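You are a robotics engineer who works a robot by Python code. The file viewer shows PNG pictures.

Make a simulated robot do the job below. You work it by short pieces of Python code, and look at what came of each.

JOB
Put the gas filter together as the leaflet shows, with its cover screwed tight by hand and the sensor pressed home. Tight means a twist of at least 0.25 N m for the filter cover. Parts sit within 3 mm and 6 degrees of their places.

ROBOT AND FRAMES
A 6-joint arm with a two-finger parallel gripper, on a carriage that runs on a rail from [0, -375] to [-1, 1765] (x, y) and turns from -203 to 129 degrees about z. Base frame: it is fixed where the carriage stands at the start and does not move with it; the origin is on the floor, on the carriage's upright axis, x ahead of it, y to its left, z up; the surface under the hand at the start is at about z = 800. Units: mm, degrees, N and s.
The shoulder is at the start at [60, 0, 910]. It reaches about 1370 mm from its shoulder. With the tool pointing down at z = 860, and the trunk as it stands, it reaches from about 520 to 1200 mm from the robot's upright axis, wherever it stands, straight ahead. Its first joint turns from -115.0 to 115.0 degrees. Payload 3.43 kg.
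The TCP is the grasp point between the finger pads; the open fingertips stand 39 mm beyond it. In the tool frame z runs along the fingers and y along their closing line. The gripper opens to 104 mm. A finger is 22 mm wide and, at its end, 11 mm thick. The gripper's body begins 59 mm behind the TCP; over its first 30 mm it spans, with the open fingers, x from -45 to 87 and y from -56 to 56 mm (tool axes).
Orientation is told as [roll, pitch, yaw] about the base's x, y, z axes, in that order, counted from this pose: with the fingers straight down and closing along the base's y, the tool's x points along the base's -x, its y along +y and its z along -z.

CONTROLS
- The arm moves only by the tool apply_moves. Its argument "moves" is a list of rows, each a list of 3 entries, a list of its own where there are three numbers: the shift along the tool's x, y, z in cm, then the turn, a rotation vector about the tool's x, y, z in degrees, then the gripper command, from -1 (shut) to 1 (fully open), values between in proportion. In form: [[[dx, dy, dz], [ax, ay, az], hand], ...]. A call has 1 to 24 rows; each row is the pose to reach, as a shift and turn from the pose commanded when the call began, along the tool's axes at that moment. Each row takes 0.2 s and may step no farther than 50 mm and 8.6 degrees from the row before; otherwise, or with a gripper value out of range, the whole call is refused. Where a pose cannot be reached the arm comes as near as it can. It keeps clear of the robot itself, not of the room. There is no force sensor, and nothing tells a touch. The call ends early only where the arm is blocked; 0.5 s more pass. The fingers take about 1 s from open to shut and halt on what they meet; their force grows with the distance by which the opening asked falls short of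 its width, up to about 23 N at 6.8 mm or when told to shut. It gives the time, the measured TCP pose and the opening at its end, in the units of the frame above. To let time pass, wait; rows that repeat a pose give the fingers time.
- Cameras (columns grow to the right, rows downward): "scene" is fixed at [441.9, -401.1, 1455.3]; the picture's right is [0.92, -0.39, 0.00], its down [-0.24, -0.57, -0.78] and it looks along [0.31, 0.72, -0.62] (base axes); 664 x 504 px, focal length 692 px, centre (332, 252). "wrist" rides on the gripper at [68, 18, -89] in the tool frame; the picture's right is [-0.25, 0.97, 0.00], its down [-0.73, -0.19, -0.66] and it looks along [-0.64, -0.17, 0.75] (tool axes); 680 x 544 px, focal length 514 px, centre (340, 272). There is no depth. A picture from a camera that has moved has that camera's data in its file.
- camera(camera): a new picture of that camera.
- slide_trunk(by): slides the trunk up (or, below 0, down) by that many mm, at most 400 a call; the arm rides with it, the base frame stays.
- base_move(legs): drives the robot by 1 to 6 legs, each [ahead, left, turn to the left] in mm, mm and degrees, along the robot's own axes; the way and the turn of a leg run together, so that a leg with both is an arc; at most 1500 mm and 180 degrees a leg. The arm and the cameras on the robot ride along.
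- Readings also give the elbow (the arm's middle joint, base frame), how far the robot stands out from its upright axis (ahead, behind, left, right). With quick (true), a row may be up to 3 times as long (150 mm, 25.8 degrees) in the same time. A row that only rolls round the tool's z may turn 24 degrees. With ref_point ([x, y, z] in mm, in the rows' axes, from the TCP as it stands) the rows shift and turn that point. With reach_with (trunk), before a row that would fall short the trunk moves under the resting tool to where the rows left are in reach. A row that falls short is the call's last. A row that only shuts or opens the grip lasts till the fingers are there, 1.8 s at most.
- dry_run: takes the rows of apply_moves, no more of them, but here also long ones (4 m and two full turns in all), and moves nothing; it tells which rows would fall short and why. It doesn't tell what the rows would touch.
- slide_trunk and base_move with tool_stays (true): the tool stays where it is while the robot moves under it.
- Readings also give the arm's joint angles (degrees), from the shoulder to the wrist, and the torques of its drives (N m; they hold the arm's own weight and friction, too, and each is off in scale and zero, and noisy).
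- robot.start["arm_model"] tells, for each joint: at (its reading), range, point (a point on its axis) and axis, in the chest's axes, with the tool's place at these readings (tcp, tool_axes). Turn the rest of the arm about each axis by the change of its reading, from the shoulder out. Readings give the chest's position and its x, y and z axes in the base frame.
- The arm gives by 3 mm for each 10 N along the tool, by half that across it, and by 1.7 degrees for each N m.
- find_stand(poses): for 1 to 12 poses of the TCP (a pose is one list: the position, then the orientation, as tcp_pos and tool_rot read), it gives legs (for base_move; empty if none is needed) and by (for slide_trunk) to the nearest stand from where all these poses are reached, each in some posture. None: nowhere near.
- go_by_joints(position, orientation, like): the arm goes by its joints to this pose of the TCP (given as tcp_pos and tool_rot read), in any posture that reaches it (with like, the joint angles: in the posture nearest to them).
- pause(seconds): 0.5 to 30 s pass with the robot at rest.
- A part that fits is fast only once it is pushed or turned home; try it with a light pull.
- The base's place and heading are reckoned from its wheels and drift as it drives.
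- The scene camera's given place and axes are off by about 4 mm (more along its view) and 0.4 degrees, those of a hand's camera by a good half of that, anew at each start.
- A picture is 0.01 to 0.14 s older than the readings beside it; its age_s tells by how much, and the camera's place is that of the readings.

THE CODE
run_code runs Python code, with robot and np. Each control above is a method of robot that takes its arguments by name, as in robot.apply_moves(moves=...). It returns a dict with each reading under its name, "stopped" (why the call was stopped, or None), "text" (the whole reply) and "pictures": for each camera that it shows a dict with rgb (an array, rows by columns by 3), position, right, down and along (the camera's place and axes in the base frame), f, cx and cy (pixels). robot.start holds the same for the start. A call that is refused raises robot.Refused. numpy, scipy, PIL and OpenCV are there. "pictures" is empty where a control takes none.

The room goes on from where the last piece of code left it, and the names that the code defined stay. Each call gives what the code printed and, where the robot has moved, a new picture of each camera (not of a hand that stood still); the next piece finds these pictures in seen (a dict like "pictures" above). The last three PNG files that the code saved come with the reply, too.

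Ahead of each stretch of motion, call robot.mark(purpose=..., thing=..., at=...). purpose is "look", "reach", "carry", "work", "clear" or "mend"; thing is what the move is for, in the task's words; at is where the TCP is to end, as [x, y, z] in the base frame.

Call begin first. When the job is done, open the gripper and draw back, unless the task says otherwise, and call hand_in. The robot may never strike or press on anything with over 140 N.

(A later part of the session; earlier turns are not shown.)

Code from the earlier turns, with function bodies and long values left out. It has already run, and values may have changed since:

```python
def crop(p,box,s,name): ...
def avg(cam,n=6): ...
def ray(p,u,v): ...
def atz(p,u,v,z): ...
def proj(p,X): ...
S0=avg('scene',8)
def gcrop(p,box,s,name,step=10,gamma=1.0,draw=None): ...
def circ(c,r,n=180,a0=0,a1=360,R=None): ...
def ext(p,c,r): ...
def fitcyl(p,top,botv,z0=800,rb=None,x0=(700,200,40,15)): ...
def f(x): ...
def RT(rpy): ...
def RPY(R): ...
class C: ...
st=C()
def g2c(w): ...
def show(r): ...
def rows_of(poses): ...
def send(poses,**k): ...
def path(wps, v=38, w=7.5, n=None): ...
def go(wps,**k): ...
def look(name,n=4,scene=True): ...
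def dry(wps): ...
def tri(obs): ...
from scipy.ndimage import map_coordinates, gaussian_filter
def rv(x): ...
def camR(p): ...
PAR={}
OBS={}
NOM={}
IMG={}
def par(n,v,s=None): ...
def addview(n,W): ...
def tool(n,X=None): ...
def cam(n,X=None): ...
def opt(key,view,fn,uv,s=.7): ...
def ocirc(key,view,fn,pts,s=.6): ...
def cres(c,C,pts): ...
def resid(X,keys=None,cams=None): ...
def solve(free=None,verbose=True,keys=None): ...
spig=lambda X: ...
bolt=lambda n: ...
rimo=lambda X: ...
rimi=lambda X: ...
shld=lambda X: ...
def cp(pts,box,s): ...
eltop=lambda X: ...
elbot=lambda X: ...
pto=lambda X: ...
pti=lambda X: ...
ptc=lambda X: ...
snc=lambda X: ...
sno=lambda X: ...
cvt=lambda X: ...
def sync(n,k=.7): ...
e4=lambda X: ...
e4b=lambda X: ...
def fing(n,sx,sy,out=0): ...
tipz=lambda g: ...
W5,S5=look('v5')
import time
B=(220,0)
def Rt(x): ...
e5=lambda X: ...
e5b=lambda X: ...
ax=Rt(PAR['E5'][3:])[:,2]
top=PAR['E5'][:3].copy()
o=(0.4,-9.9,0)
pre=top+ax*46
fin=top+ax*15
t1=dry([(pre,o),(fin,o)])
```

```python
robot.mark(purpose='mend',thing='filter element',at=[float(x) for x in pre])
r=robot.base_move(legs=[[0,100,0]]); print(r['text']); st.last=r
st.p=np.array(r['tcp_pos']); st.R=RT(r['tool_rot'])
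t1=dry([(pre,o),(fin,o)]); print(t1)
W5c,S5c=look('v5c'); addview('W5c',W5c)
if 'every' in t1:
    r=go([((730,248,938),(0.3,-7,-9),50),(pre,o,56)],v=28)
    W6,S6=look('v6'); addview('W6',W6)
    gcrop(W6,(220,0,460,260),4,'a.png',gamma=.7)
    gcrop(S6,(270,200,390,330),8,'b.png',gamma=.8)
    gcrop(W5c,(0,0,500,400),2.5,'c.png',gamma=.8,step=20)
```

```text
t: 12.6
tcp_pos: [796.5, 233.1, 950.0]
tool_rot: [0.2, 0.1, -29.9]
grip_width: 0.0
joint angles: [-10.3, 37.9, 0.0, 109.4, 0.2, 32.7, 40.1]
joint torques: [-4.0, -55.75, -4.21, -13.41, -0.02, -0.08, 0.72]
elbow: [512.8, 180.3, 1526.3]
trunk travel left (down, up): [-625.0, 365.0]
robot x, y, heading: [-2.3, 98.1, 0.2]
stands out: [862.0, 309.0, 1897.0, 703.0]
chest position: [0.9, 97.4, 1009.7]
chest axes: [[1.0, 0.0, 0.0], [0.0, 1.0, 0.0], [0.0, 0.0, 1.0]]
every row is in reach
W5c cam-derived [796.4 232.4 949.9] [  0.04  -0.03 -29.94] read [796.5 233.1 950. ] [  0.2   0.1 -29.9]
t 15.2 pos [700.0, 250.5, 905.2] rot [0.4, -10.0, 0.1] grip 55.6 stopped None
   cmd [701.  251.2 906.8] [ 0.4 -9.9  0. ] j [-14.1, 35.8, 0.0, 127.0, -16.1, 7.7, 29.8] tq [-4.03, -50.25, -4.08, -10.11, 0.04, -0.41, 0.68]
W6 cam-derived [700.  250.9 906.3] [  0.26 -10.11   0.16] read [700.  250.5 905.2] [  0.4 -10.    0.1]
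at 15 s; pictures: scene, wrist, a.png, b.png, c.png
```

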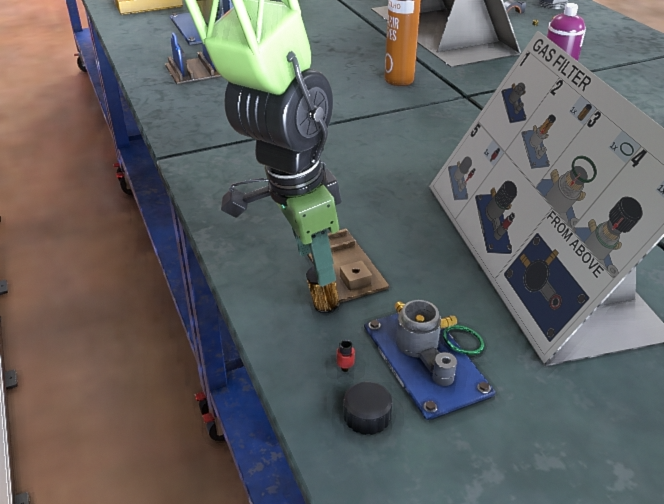

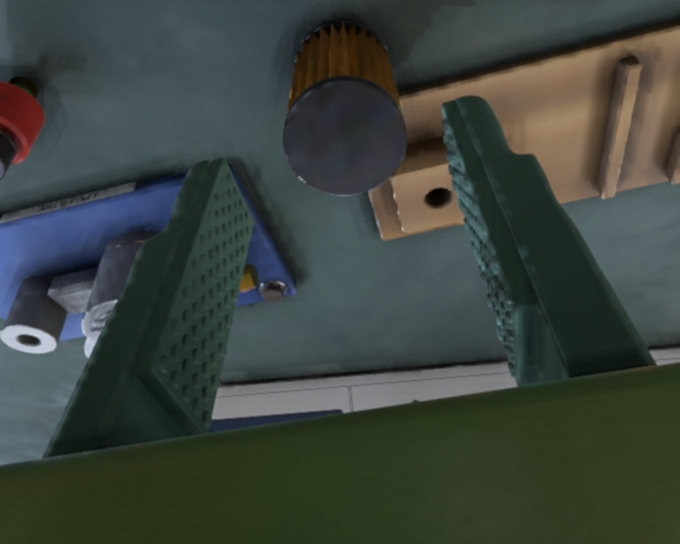

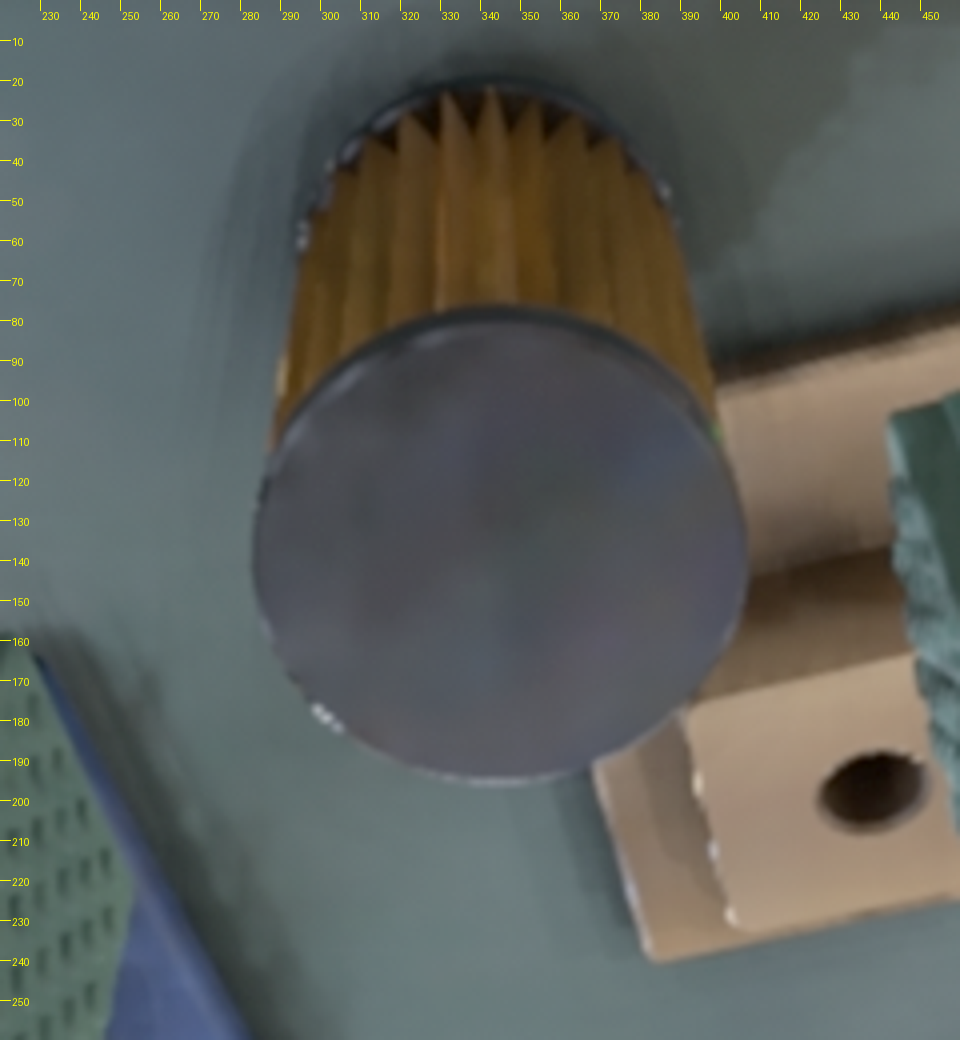

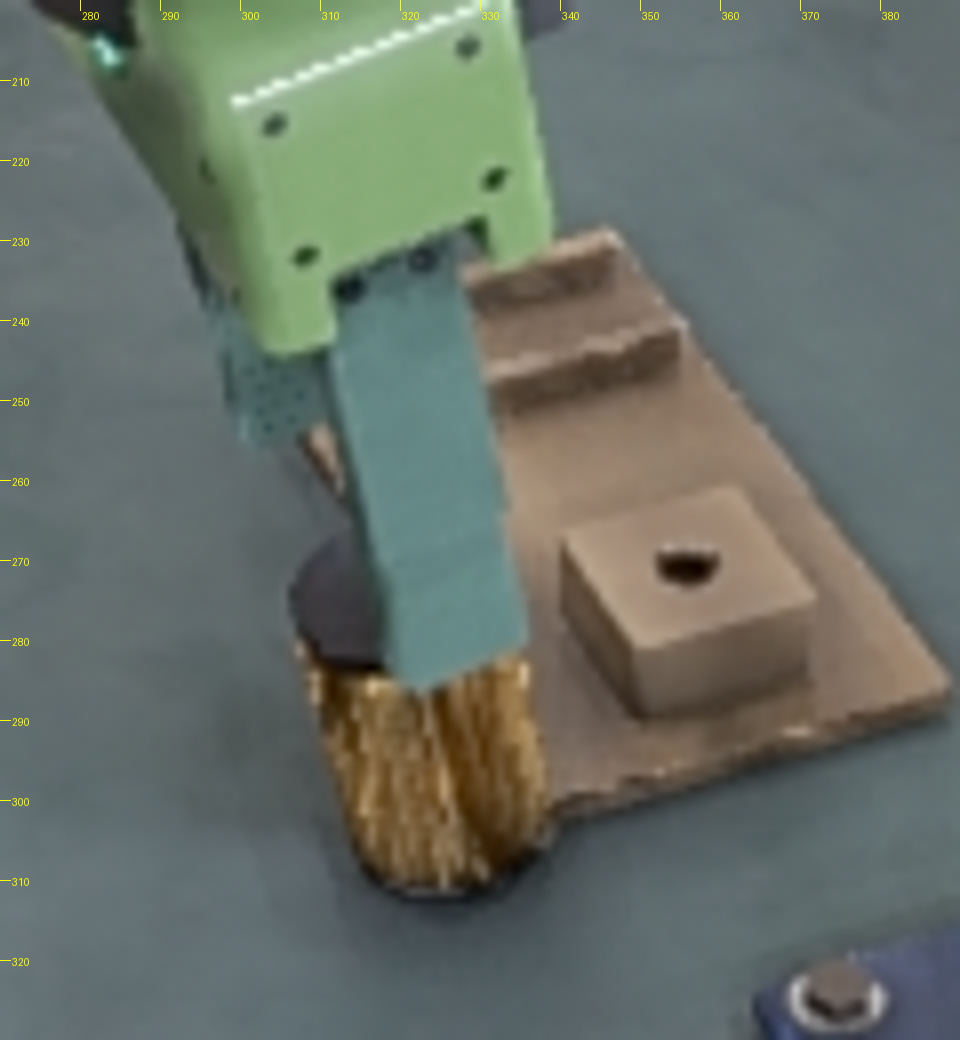

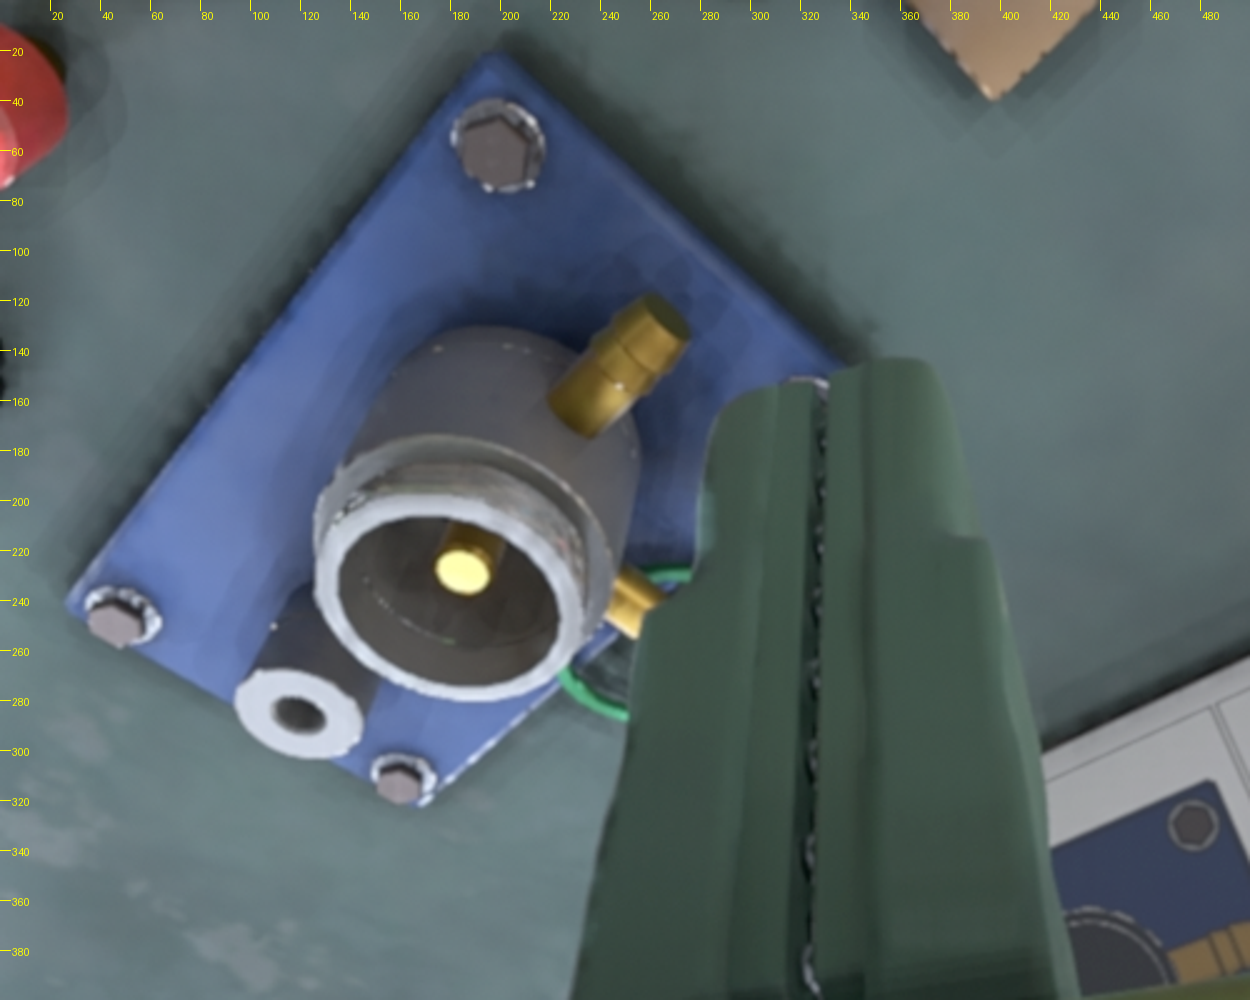

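```python
par('bd',[0,0,0],[1,2,.05])
OLD={'W0','W1','W2','W3','W4','W5'}
def tool(n,X=None):
    X=X or PAR; p,R,g=NOM[n]; e=X['v_'+n]; p,R=p+e[:3],rv(e[3:])@R
    if n in OLD:
        Q=rv([0,0,X['bd'][2]]); p=Q@p+np.r_[X['bd'][:2],0]; R=Q@R
    return p,R
B=(220,0)
ocirc('e5t6','W6',e5,cp([(252,555),(748,555),(500,318),(495,786),(322,715),(640,742),(330,385),(670,385)],B,4))
ocirc('e5b6','W6',e5b,cp([(490,70),(375,112),(605,112)],B,4),1.5)
opt('wh6','W6',lambda X:X['wh'],(438.5,198.2),1); opt('pc6','W6',ptc,(28.5,340.5),1); opt('b36','W6',bolt('b3'),(272.5,294),1.2)
B=(0,0)
opt('sp5c','W5c',spig,(463/2.5,572/2.5),.5); opt('pc5c','W5c',ptc,(300/2.5,714/2.5),.6)
opt('b15c','W5c',bolt('b1'),(497/2.5,157/2.5),1);opt('b25c','W5c',bolt('b2'),(116/2.5,625/2.5),1);opt('b45c','W5c',bolt('b4'),(399/2.5,786/2.5),1)
ocirc('ri5c','W5c',rimi,cp([(338,585),(560,615),(430,515),(470,687)],B,2.5)); ocirc('ro5c','W5c',rimo,cp([(315,580),(583,620),(425,494),(475,702)],B,2.5))
t0=time.time(); solve(); print(time.time()-t0)
```

```text
sc [ 2.83  1.68 -0.52 -0.11 -0.2  -0.17] +- [2.8 2.7 2.7 0.2 0.2 0.2]
wc [-0.74 -0.18 -0.18  0.1  -0.38  0.04] +- [0.5 0.4 1.1 0.1 0.1 0.1]
dg [0.66] +- [0.2]
fw [10.64] +- [0.2]
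v_W0 [ 0.04 -0.08 -0.07 -0.   -0.   -0.  ] +- [0.5 0.5 0.5 0.1 0.1 0.1]
v_W1 [ 0.  0. -0.  0.  0.  0.] +- [0.5 0.5 0.5 0.1 0.1 0.1]
v_W2 [ 0.16 -0.26  0.19 -0.07 -0.04  0.05] +- [0.4 0.4 0.4 0.1 0.1 0.1]
v_W3 [-0.02  0.71  0.16  0.03 -0.02 -0.01] +- [0.3 0.4 0.3 0.1 0.1 0.1]
H [796.47 134.17] +- [0.6 0.6]
rim [860.32  23.    19.09] +- [1.1 0.1 0.1]
sh [848.06  26.84] +- [1.2 0.2]
spz [850.49] +- [1.2]
b1 [759.55 183.17] +- [0.6 0.6]
b2 [759.93  35.57] +- [0.8 0.8]
b3 [833.29 183.2 ] +- [0.7 0.6]
bz [810.97] +- [1.2]
E [717.68 251.09 858.31  17.68] +- [0.6 0.6 1.2 0.1]
zt [799.34] +- [1.3]
port [796.79  68.44 838.42  12.86   5.47] +- [0.7 0.7 1.2 0.1 0.1]
Sn [694.75 134.24 844.65   8.1 ] +- [0.6 0.7 1.2 0.1]
Cv [689.44  59.41 829.5   24.07] +- [0.7 0.8 1.3 0.2]
v_W4 [-0.33 -0.37  0.13 -0.    0.01 -0.04] +- [0.4 0.4 0.4 0.1 0.1 0.1]
E4 [717.36 251.46 858.28] +- [0.6 0.6 1.2]
tz0 [39.02] +- [0.3]
tz2 [35.48] +- [1.2]
tz3 [33.25] +- [1.2]
tz4 [28.54] +- [1.2]
wh [775.92 279.17 822.35] +- [0.9 0.6 1.4]
v_W5 [ 0.2   0.12 -0.1   0.01 -0.02  0.02] +- [0.4 0.4 0.4 0.1 0.1 0.1]
b4 [833.86  35.55] +- [0.8 0.9]
fl [815.94] +- [1.4]
E5 [ 7.0853e+02  2.5246e+02  8.6062e+02 -1.4000e-01 -1.0590e+01] +- [0.6 0.5 1.2 0.5 0.4]
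v_W5c [-0.54  0.11 -0.06  0.04  0.04 -0.02] +- [0.5 0.4 0.4 0.1 0.1 0.1]
v_W6 [ 0.4  -0.16 -0.23 -0.   -0.02 -0.  ] +- [0.5 0.4 0.4 0.1 0.1 0.1]
bd [0.23 0.35 0.01] +- [0.5 0.8 0. ]
{'f3L': 0.8, 'f3R': 0.2, 'f3L2': 0.8, 'f2L': 0.2, 'f2R': 1.2, 'f2L2': 0.3, 's3far': 1.0, 's3a': 0.7, 's3b': 0.5, 's2a': 0.8, 's2b': 0.5, 's0a': 0.6, 's0b': 0.4, 'spS': 0.2, 'sp2': 0.1, 'sp3': 0.1, 'b1S': 0.1, 'b12': 0.4, 'b13': 0.3, 'b2S': 0.2, 'b22': 0.1, 'b32': 0.7, 'b33': 0.3, 'ri3': 0.6, 'ro3': 0.8, 'ri2': 0.6, 'ro2': 0.4, 'riS': 0.2, 'roS': 0.4, 'sh3': 0.6, 'sh2': 0.4, 'shS': 0.1, 'et3': 0.3, 'eb3': 0.4, 'etS': 0.2, 'ebS': 0.3, 'pc3': 0.2, 'pcS': 0.2, 'po3': 0.8, 'poS': 0.2, 'pi3': 0.4, 'snS': 0.1, 'sn2': 1.5, 'sn3': 0.3, 'cv3': 0.5, 'cvS': 0.1, 'et4': 0.3, 'e4z': 0.2, 'f4L': 1.1, 'f4R': 1.9, 'b14': 0.4, 's4a': 0.8, 's4b': 0.4, 'b34': 0.3, 'sn4': 0.5, 'sn4c': 0.2, 'wh4': 0.1, 'whS': 0.0, 'ri5': 0.8, 'ro5': 0.6, 'sh5': 0.6, 'sp5': 0.1, 'pc5': 0.2, 'po5': 0.4, 'pi5': 0.3, 'b45': 0.4, 'b4S': 0.3, 'b25': 0.3, 'b35': 0.3, 'fl5': 0.4, 'e5t': 0.4, 'e5b': 0.2, 'e5z': 0.2, 'e5t6': 0.6, 'e5b6': 0.6, 'wh6': 0.3, 'pc6': 0.2, 'b36': 0.7, 'sp5c': 0.0, 'pc5c': 0.3, 'b15c': 0.8, 'b25c': 0.7, 'b45c': 0.4, 'ri5c': 0.1, 'ro5c': 0.2}
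8.481421709060669
at 15 s; pictures: none, as the robot has not moved
```

```python
sync('W6',.8)
ax=Rt(PAR['E5'][3:])[:,2]; top=PAR['E5'][:3].copy(); o=(0,-10.6,0); fin=top+ax*15.0
print(dry([(top+ax*35,o),(fin,o)]))
robot.mark(purpose='mend',thing='filter element',at=[float(x) for x in fin])
ps=path([(top+ax*34,o,52),(fin,o,46)],v=11)
ps+= [(ps[-1][0],ps[-1][1],0)]*2
r=send(ps)
W7,S7=look('v7'); addview('W7',W7)
gcrop(W7,(220,20,460,300),4,'a.png',gamma=.7)
gcrop(S7,(270,200,390,330),8,'b.png',gamma=.8)
```

```text
sync [700.5 250.7 905.8] [  0.34 -10.04   0.1 ]
every row is in reach
t 17.5 pos [707.7, 252.1, 876.5] rot [0.2, -10.4, -0.2] grip 35.8 stopped None
   cmd [705.8 252.5 875.4] [  0.  -10.6   0. ] j [-14.2, 38.6, 0.0, 126.9, -28.1, 5.0, 42.2] tq [-4.39, -51.81, -4.17, -8.99, -0.1, -0.38, 0.81]
W7 cam-derived [707.4 251.7 876.5] [  0.13 -10.5   -0.22] read [707.7 252.1 876.5] [  0.2 -10.4  -0.2]
at 18 s; pictures: scene, wrist, a.png, b.png
```

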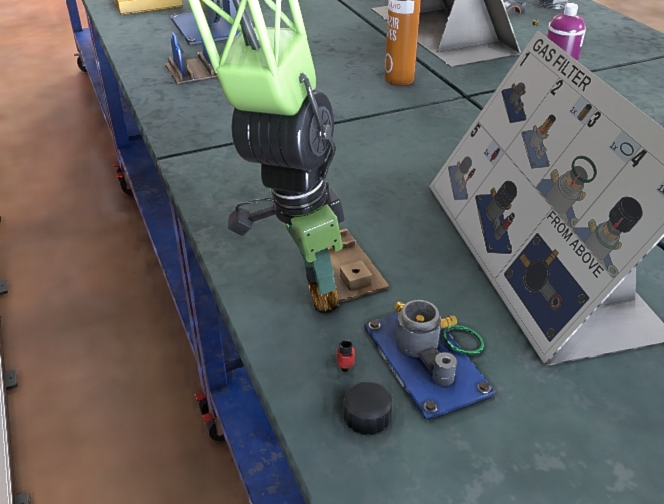

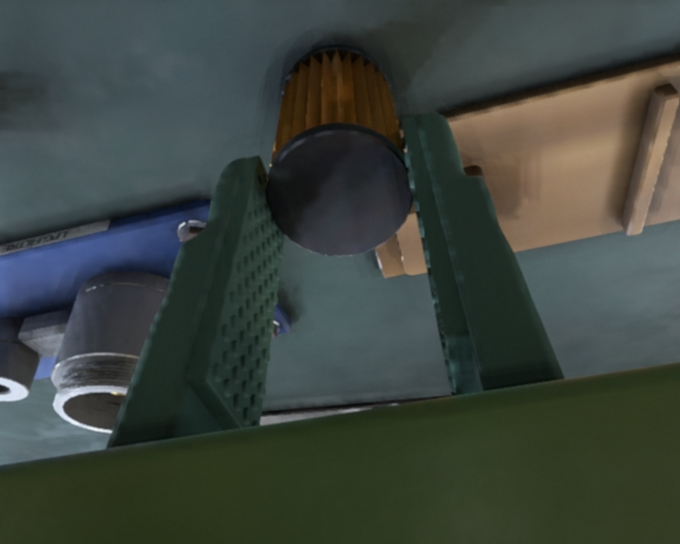

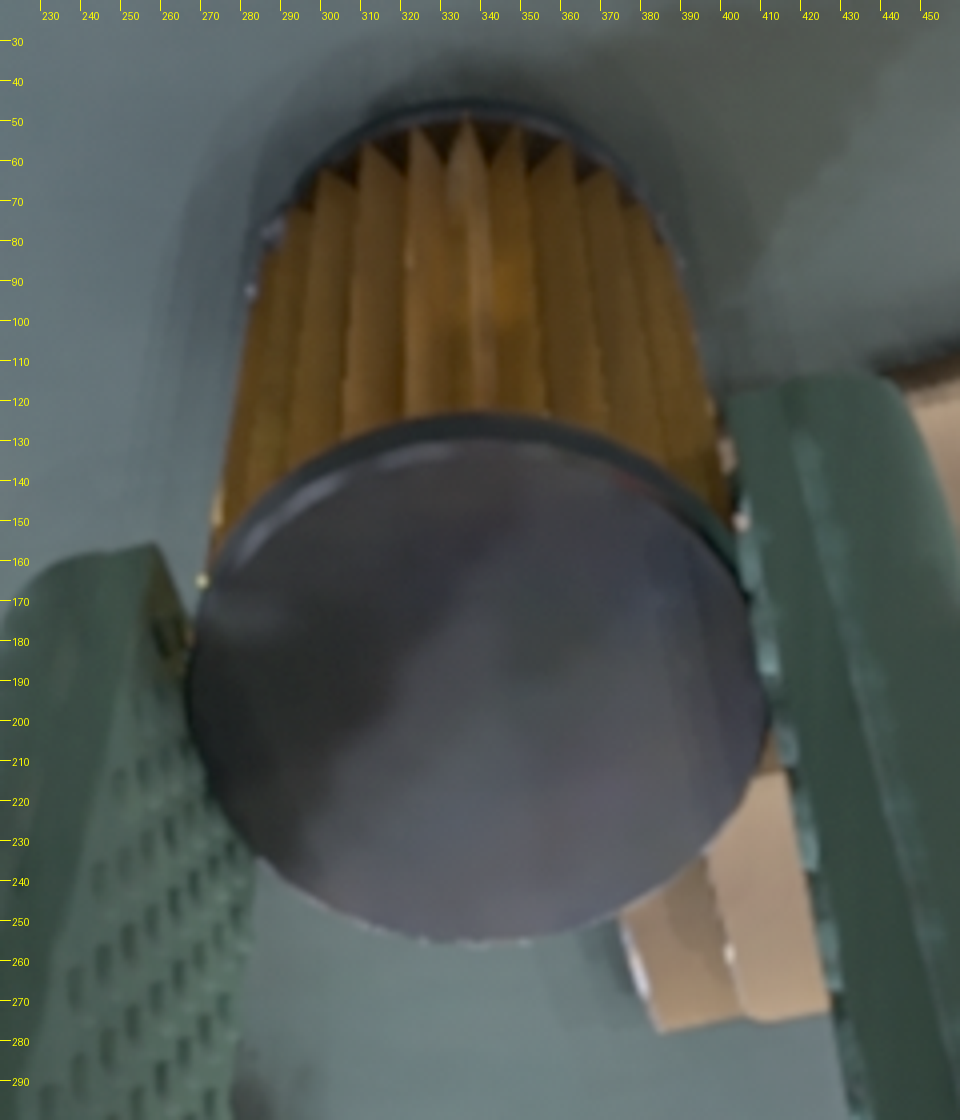

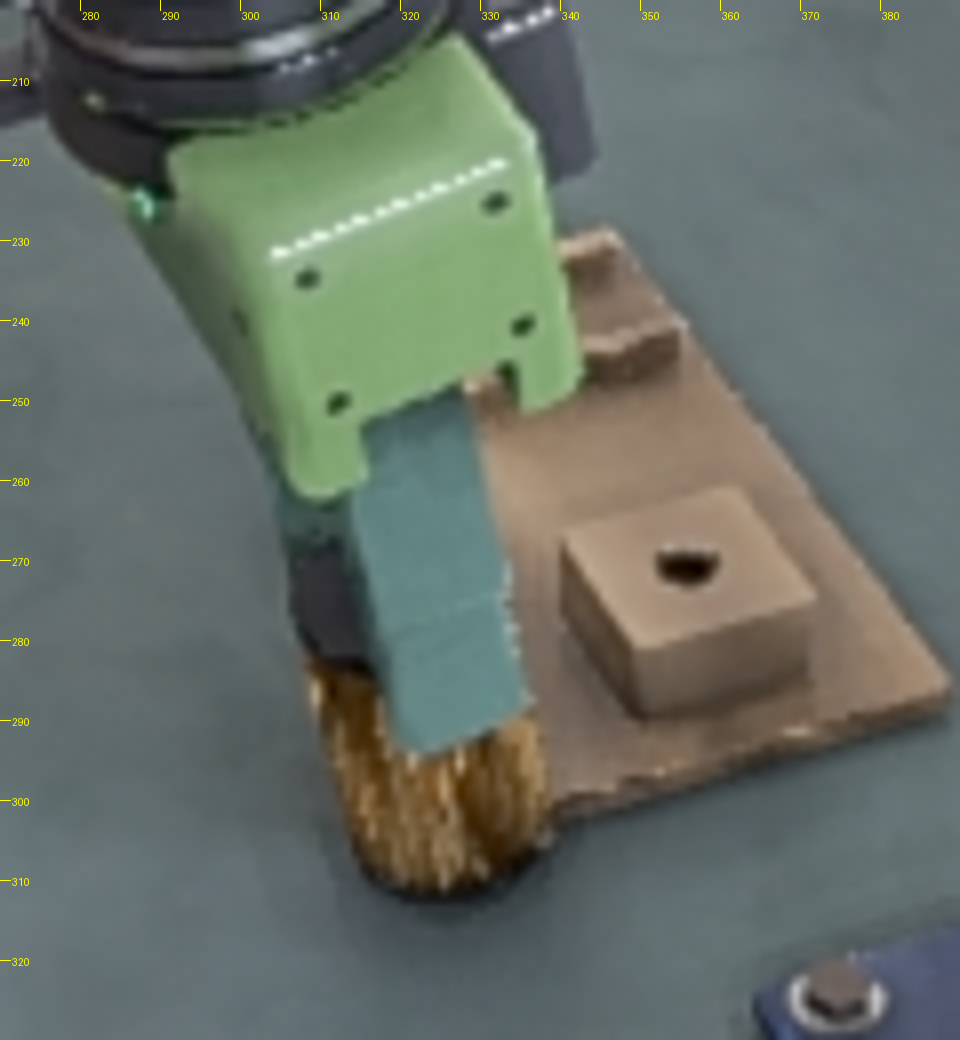

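```python
EH=59.0
def inhand(n,key,dz=0,r=None):
    def fn(X):
        p,R=tool(n,X); h=X[key]; Q=R@Rt(h[3:5]); return (p+R@h[:3]+Q[:,2]*dz, X['E'][3] if r is None else r(X), Q)
    return fn
par('Eh',[0,0,16,0,0],[5,5,5,3,3])
B=(220,20)
ocirc('eh7','W7',inhand('W7','Eh'),cp([(186,690),(773,700),(480,441),(480,943),(260,858),(700,860),(290,503),(680,508),(370,926)],B,4))
ocirc('ehb7','W7',inhand('W7','Eh',EH),cp([(468,97),(350,135),(590,138),(300,185),(645,195)],B,4),1.2)
solve(['Eh'],keys=['eh7','ehb7'])
h=PAR['Eh']
o=(0,0,0); R1=RT(o); bot=h[:3]+Rt(h[3:])[:,2]*EH
tgt=np.r_[PAR['H'],PAR['rim'][0]+7]-R1@bot; print(bot,tgt)
sync('W7',.3)
robot.mark(purpose='carry',thing='filter element',at=[float(x) for x in tgt])
r=go([((703,250,905),(0,-9,0),0),((738,205,950),(0,-4,0),0),((788,143,952),o,0),(tgt,o,0)],v=22)
W8,S8=look('v8'); addview('W8',W8)
gcrop(W8,(220,0,460,280),4,'a.png',gamma=.7)
gcrop(S8,(370,210,480,345),8,'b.png',gamma=.8)
```

```text
Eh [ 0.59  0.43 15.96  1.04 -0.41] +- [0.2 0.1 0.4 0.3 0.2]
{'eh7': 0.3, 'ehb7': 0.6}
[ 0.16578325 -0.64568832 74.95016428] [796.63415443 134.81853505 942.26673948]
sync [706.3 252.3 875.7] [  0.05 -10.56  -0.06]
t 20.4 pos [796.8, 134.5, 942.9] rot [-0.1, 0.0, 0.0] grip 35.8 stopped None
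   cmd [796.6 134.8 942.3] [0. 0. 0.] j [-2.9, 37.8, 0.0, 111.0, -0.4, 31.2, 3.2] tq [-4.85, -56.55, -3.94, -13.41, -0.09, -0.24, 0.68]
W8 cam-derived [796.8 133.8 942.7] [-0.3  -0.11 -0.01] read [796.8 134.5 942.9] [-0.1  0.   0. ]
at 20 s; pictures: scene, wrist, a.png, b.png
```

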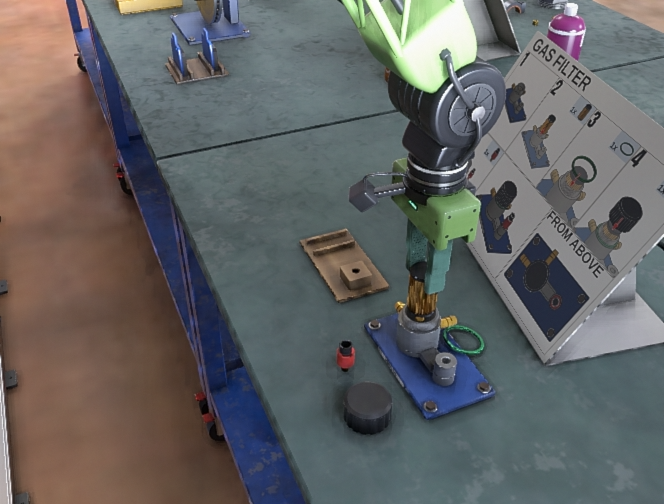

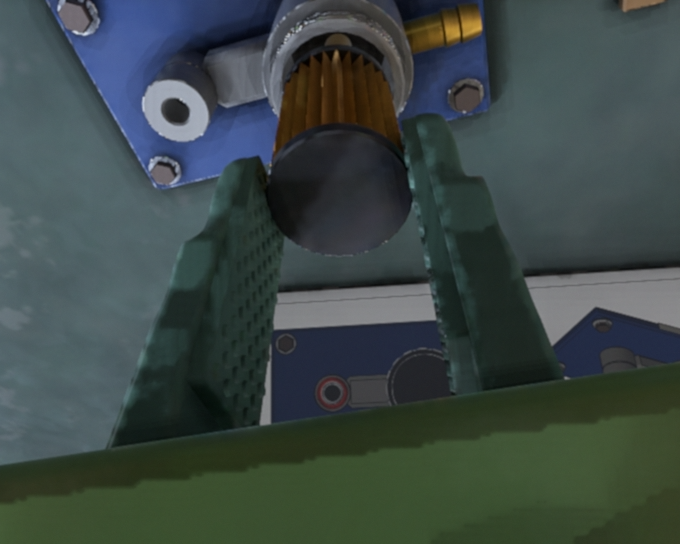

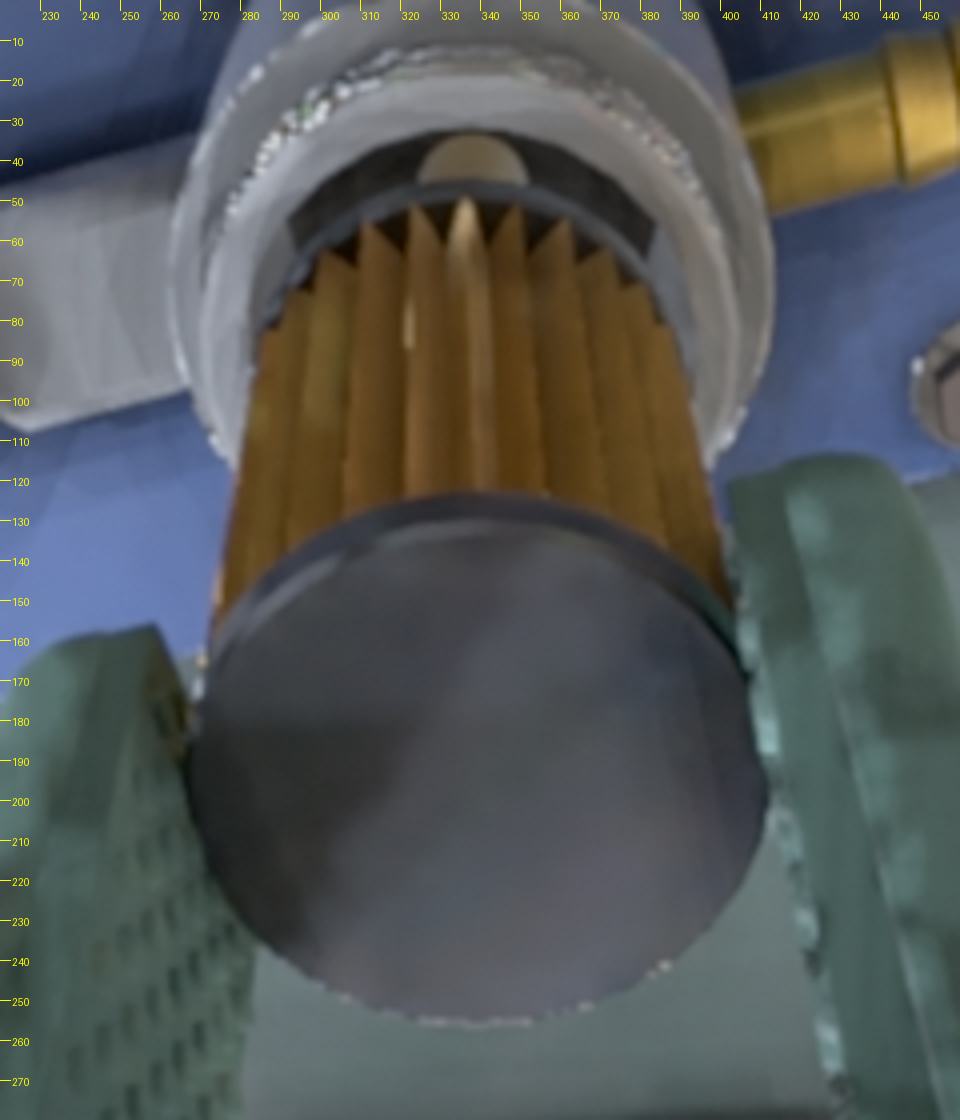

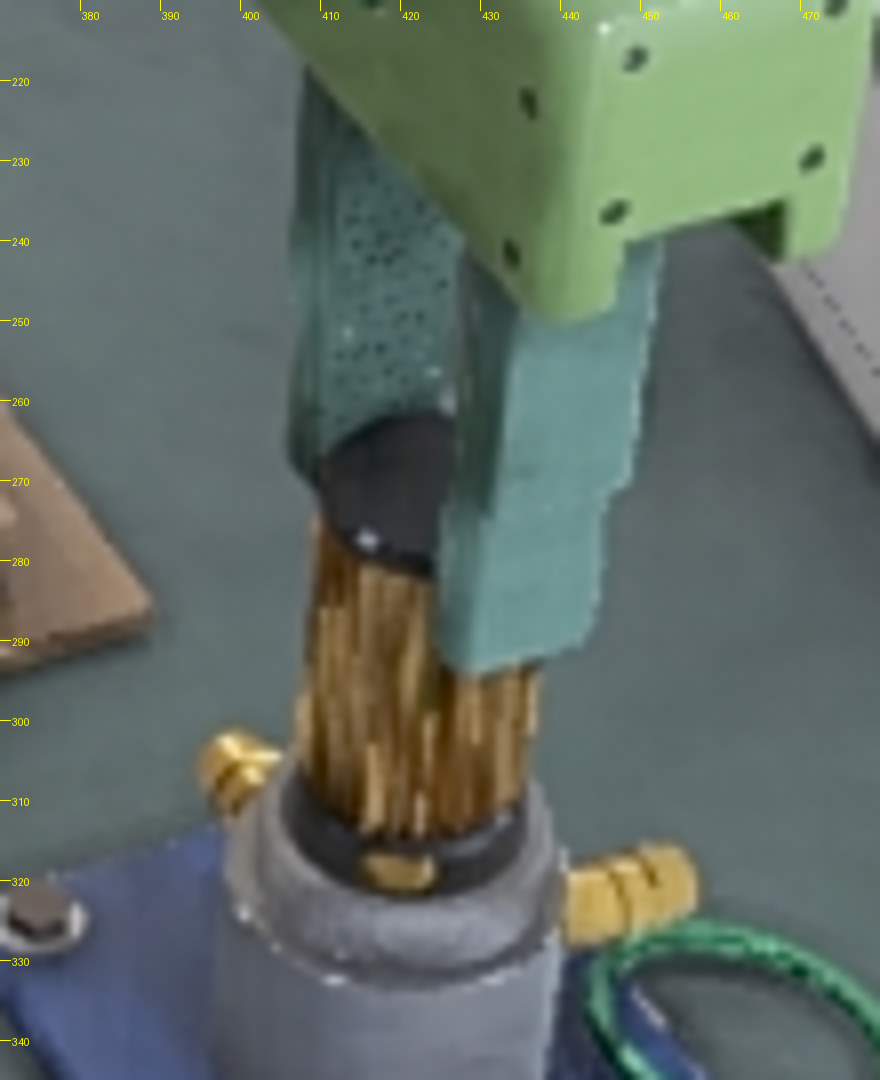

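```python
B=(220,0)
ocirc('eh8','W8',inhand('W8','Eh'),cp([(187,770),(772,780),(480,521),(480,1024),(345,998),(665,967),(585,1008),(290,583),(680,588)],B,4))
ocirc('ehb8','W8',inhand('W8','Eh',EH),cp([(470,178),(350,213),(590,214),(295,268),(645,268)],B,4),.8)
ocirc('ri8','W8',rimi,cp([(472,129),(345,167),(600,167),(288,220),(655,218)],B,4),.7)
ocirc('ro8','W8',rimo,cp([(200,345),(740,335),(470,75)],B,4),1)
ocirc('sh8','W8',shld,cp([(167,290),(776,290),(257,72),(728,437),(180,360)],B,4),1)
opt('pc8','W8',ptc,(175.5,111.5),1); opt('b38','W8',bolt('b3'),(467,98),1.2);opt('b48','W8',bolt('b4'),(164,175),1.2)
B=(370,210)
ocirc('ehbS','S',inhand('W8','Eh',EH),cp([(405,853),(320,815),(500,825),(298,760),(532,770)],B,8),.6)
ocirc('ehtS','S',inhand('W8','Eh'),cp([(319,480),(420,410),(360,432),(367,540)],B,8),.7)
solve(['Eh','v_W8','v_W7','H','wc','sc'],verbose=False)
print({k:round(float(np.sqrt(np.mean(v**2))*OBS[k][4]),1) for k,v in resid(PAR).items() if k[-1] in '8' or k[:2]=='eh'})
print(PAR['Eh'],PAR['H'],tool('W8')[0]); print('top',inhand('W8','Eh')(PAR)[0],'bot',inhand('W8','Eh',EH)(PAR)[0])
```

```text
{'eh7': 0.3, 'ehb7': 0.7, 'eh8': 0.2, 'ehb8': 0.3, 'ri8': 0.3, 'ro8': 0.4, 'sh8': 0.7, 'pc8': 1.0, 'b38': 0.4, 'b48': 1.0, 'ehbS': 0.8, 'ehtS': 0.5}
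[ 0.68697435  0.43597013 15.74613984  0.94411158 -0.38675704] [796.48274384 134.18112448] [796.81830857 134.78444342 942.90588827]
top [796.14314551 135.18663805 927.15833869] bot [796.58423102 134.08637249 868.17024786]
at 20 s; pictures: none, as the robot has not moved
```

```python
robot.mark(purpose='carry',thing='filter element',at=[797,133.7,889.5])
o=(0.9,0.4,0)
ps=path([((796.9,133.8,930),o,0),((796.9,133.7,889.5),o,0)],v=7)
r=send(ps)
W9,S9=look('v9'); addview('W9',W9)
gcrop(W9,(220,40,460,300),4,'a.png',gamma=.7)
gcrop(S9,(370,240,480,365),8,'b.png',gamma=.8)
```

```text
t 22.6 pos [796.4, 133.5, 890.2] rot [0.8, 0.5, -0.2] grip 35.8 stopped None
   cmd [796.9 133.7 889.5] [0.9 0.4 0. ] j [-2.5, 41.5, 0.0, 112.1, 1.7, 26.9, 1.0] tq [-4.12, -55.55, -4.16, -11.99, 0.19, -0.12, 0.66]
W9 cam-derived [795.9 133.1 891. ] [ 0.82  0.36 -0.12] read [796.4 133.5 890.2] [ 0.8  0.5 -0.2]
at 23 s; pictures: scene, wrist, a.png, b.png
```

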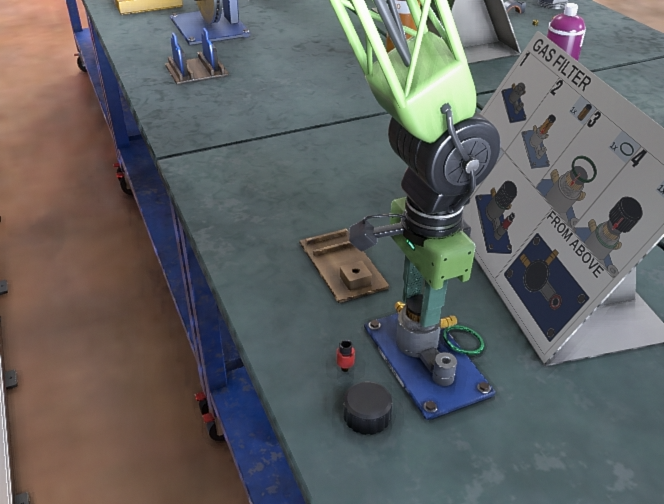

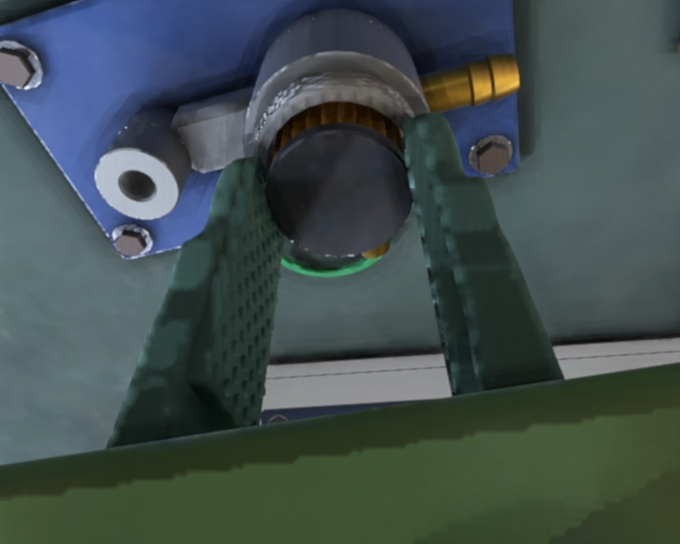

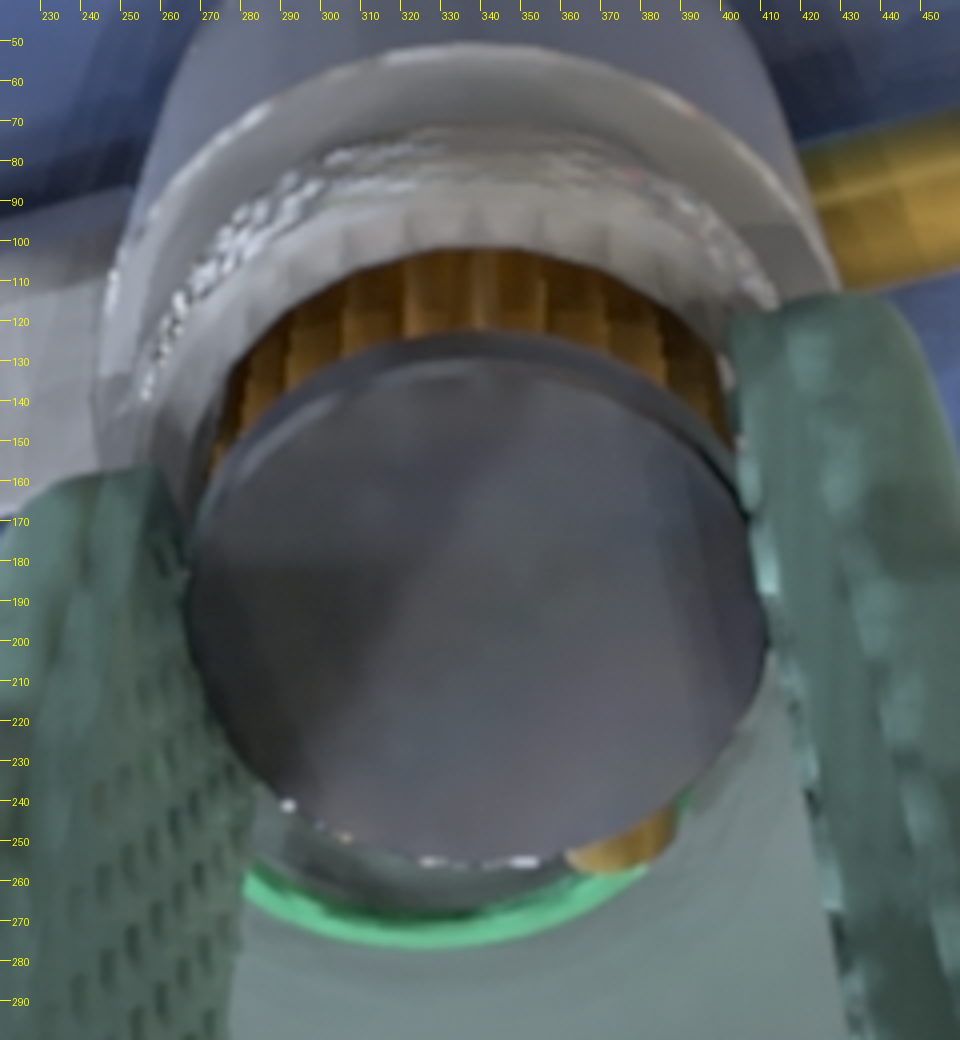

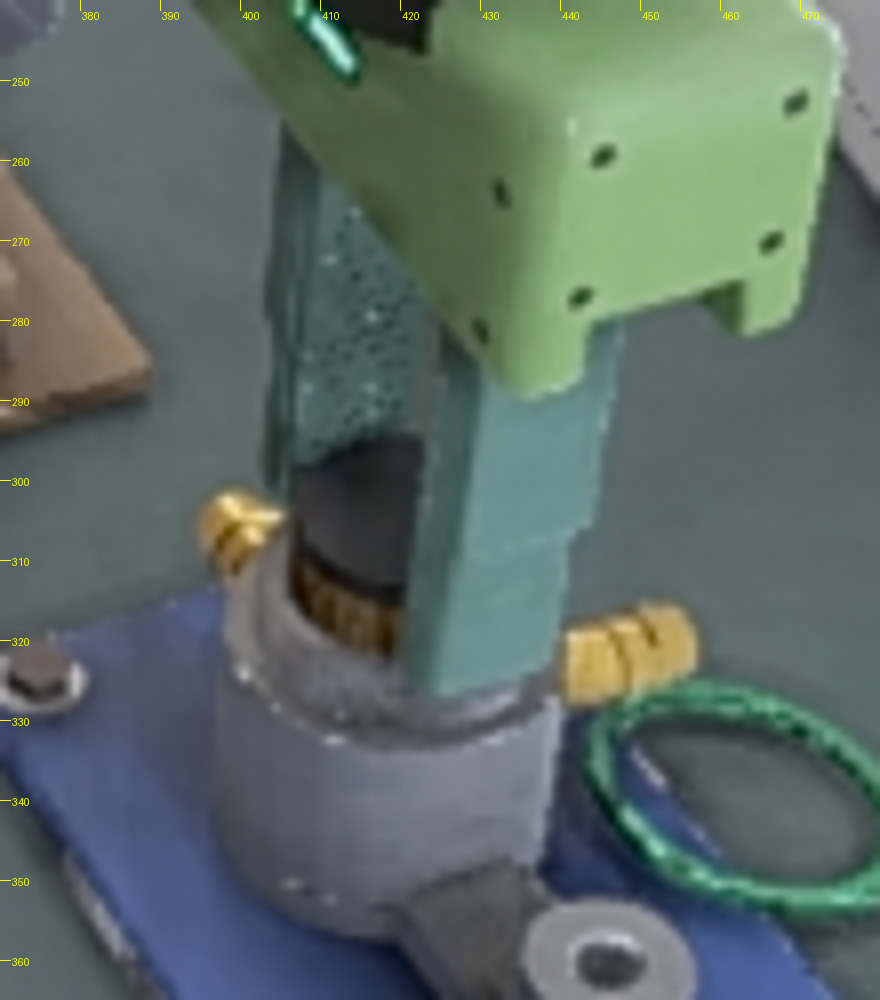

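```python
def greenmask(a):
    a=a.astype(float); return (a[...,1]-0.5*(a[...,0]+a[...,2]))/(a[...,1]+20)
par('Rg',[854,115,805,0,8,24.5])
ring=lambda X:(X['Rg'][:3],X['Rg'][5],Rt(X['Rg'][3:5]))
def ringpts(n,C,half=8,thr=.2,N=72,img=None):
    c=cam(n); a=(IMG[n] if img is None else img); G=greenmask(a); R=C[2] if len(C)>2 else None
    q=proj(c,circ(C[0],C[1],N+1,R=R)); T=np.roll(q[:-1],-1,0)-np.roll(q[:-1],1,0); T/=np.linalg.norm(T,axis=1)[:,None]; Nn=np.c_[T[:,1],-T[:,0]]
    s=np.arange(-half,half+.01,.25); out=[];wd=[]
    for k in range(N):
        P=q[k]+np.outer(s,Nn[k]); g=map_coordinates(G,[P[:,1]-.5,P[:,0]-.5],order=1)
        if g.max()<thr: continue
        m=g>(g.max()+np.median(np.r_[g[:3],g[-3:]]))/2
        if m[0] or m[-1] or np.sum(np.diff(m.astype(int))!=0)!=2: continue
        out.append(q[k]+Nn[k]*s[m].mean()); wd.append(m.sum()*.25*np.linalg.norm(C[0]-c['position'])/c['f'])
    return np.array(out),np.array(wd)
B=(220,40)
ocirc('ri9','W9',rimi,cp([(480,246),(350,272),(600,268),(235,362),(705,340)],B,4),.7)
ocirc('sh9','W9',shld,cp([(480,43),(255,117),(690,108),(112,290),(92,400),(830,275)],B,4),1)
opt('pc9','W9',ptc,(137,186),1)
solve(['v_W9'],verbose=False,keys=['ri9','sh9','pc9'])
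for it in range(2):
    ks=[]
    for n,hf in (('S',5),('W2',11),('W3',11),('W5',13),('W5c',11),('W9',13)):
        p,w=ringpts(n,ring(PAR),hf)
        if len(p)>2: ocirc('rg'+n,n,ring,p,.5); ks.append('rg'+n); print(n,len(p),np.median(w).round(1))
    solve(['Rg'],keys=ks)
gcrop(S0,(430,310,500,370),10,'a.png',draw=[(OBS['rgS'][3],(255,0,0)),(proj(cam('S'),circ(*ring(PAR)[:2],60,R=ring(PAR)[2])),(0,0,255))])
gcrop(W5,(340,80,460,210),7,'b.png',draw=[(OBS['rgW5'][3],(255,0,0)),(proj(cam('W5'),circ(*ring(PAR)[:2],60,R=ring(PAR)[2])),(0,0,255))])
# barb tip and plate edge
print('barb',tri([(cam('S'),455.3,319.5),(cam('W5'),423,143.5),(cam('W2'),302,238.5),(cam('W3'),366,379)]))
print('barb2',tri([(cam('W5c'),266,127.5),(cam('W3'),366.5,281.5),(cam('W2'),309.5,126)]))
print('plate',atz(cam('S'),469,358,806),atz(cam('S'),450,335,806),atz(cam('S'),495,391,806))
print('leaflet',atz(cam('S'),430,187,800),atz(cam('S'),546,364,800))
```

```text
S 72 5.7
W2 49 4.9
W3 34 4.9
W5 33 4.7
W5c 17 4.5
W9 24 4.1
Rg [ 8.5461e+02  1.1542e+02  8.0690e+02 -5.0000e-02  1.2120e+01  2.5030e+01] +- [0.2 0.2 0.3 0.4 0.4 0.1]
{'rgS': 0.4, 'rgW2': 0.3, 'rgW3': 0.4, 'rgW5': 0.5, 'rgW5c': 0.5, 'rgW9': 1.0}
S 72 5.7
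W2 50 4.9
W3 35 4.9
W5 34 4.7
W5c 17 4.5
W9 24 4.1
Rg [ 8.5461e+02  1.1543e+02  8.0689e+02 -1.6000e-01  1.2090e+01  2.5020e+01] +- [0.2 0.2 0.3 0.4 0.4 0.1]
{'rgS': 0.4, 'rgW2': 0.3, 'rgW3': 0.4, 'rgW5': 0.5, 'rgW5c': 0.5, 'rgW9': 1.0}
barb (array([851.5, 134.4, 827.4]), [0.6, 0.4, 0.3, 1.1])
barb2 (array([796.3, 187.8, 826.8]), [0.3, 0.1, 0.2])
plate [844.06864687  84.92621496 806.        ] [842.98649664 129.56727308 806.        ] [844.09619966  26.66688174 806.        ]
leaflet [999.92166579 457.67056362 800.        ] [932.06027739  42.4610346  800.        ]
at 23 s; pictures: a.png, b.png
```

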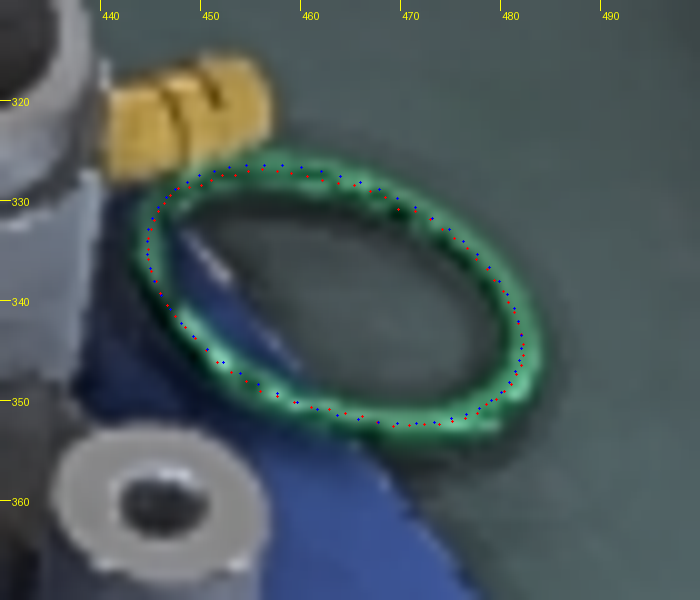

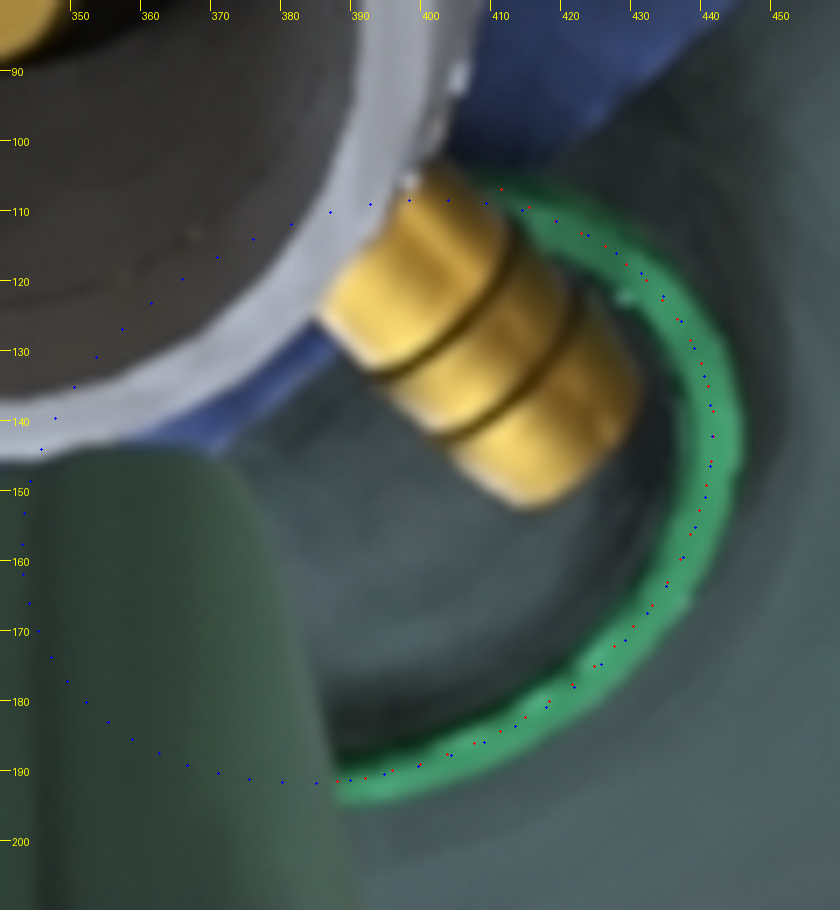

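```python
robot.mark(purpose='work',thing='filter element',at=[796.7,133.7,887.5])
o=(0.9,0.4,0)
r=send([(np.array([796.8,133.7,888.3]),RT(o),0),(np.array([796.8,133.7,887.3]),RT(o),0)])
W10,S10=look('v10',n=3); addview('W10',W10)
gcrop(W10,(220,40,460,300),4,'a.png',gamma=.7)
```

```text
t 23.3 pos [796.4, 133.5, 890.2] rot [0.8, 0.5, -0.2] grip 35.8 stopped None
   cmd [796.8 133.7 887.3] [0.9 0.4 0. ] j [-2.5, 41.6, 0.0, 112.0, 1.8, 26.8, 0.9] tq [-4.13, -50.41, -4.29, -10.17, -0.01, -0.34, 0.68]
W10 cam-derived [795.8 133.1 891. ] [ 0.87  0.35 -0.12] read [796.4 133.5 890.2] [ 0.8  0.5 -0.2]
at 23 s; pictures: scene, wrist, a.png
```

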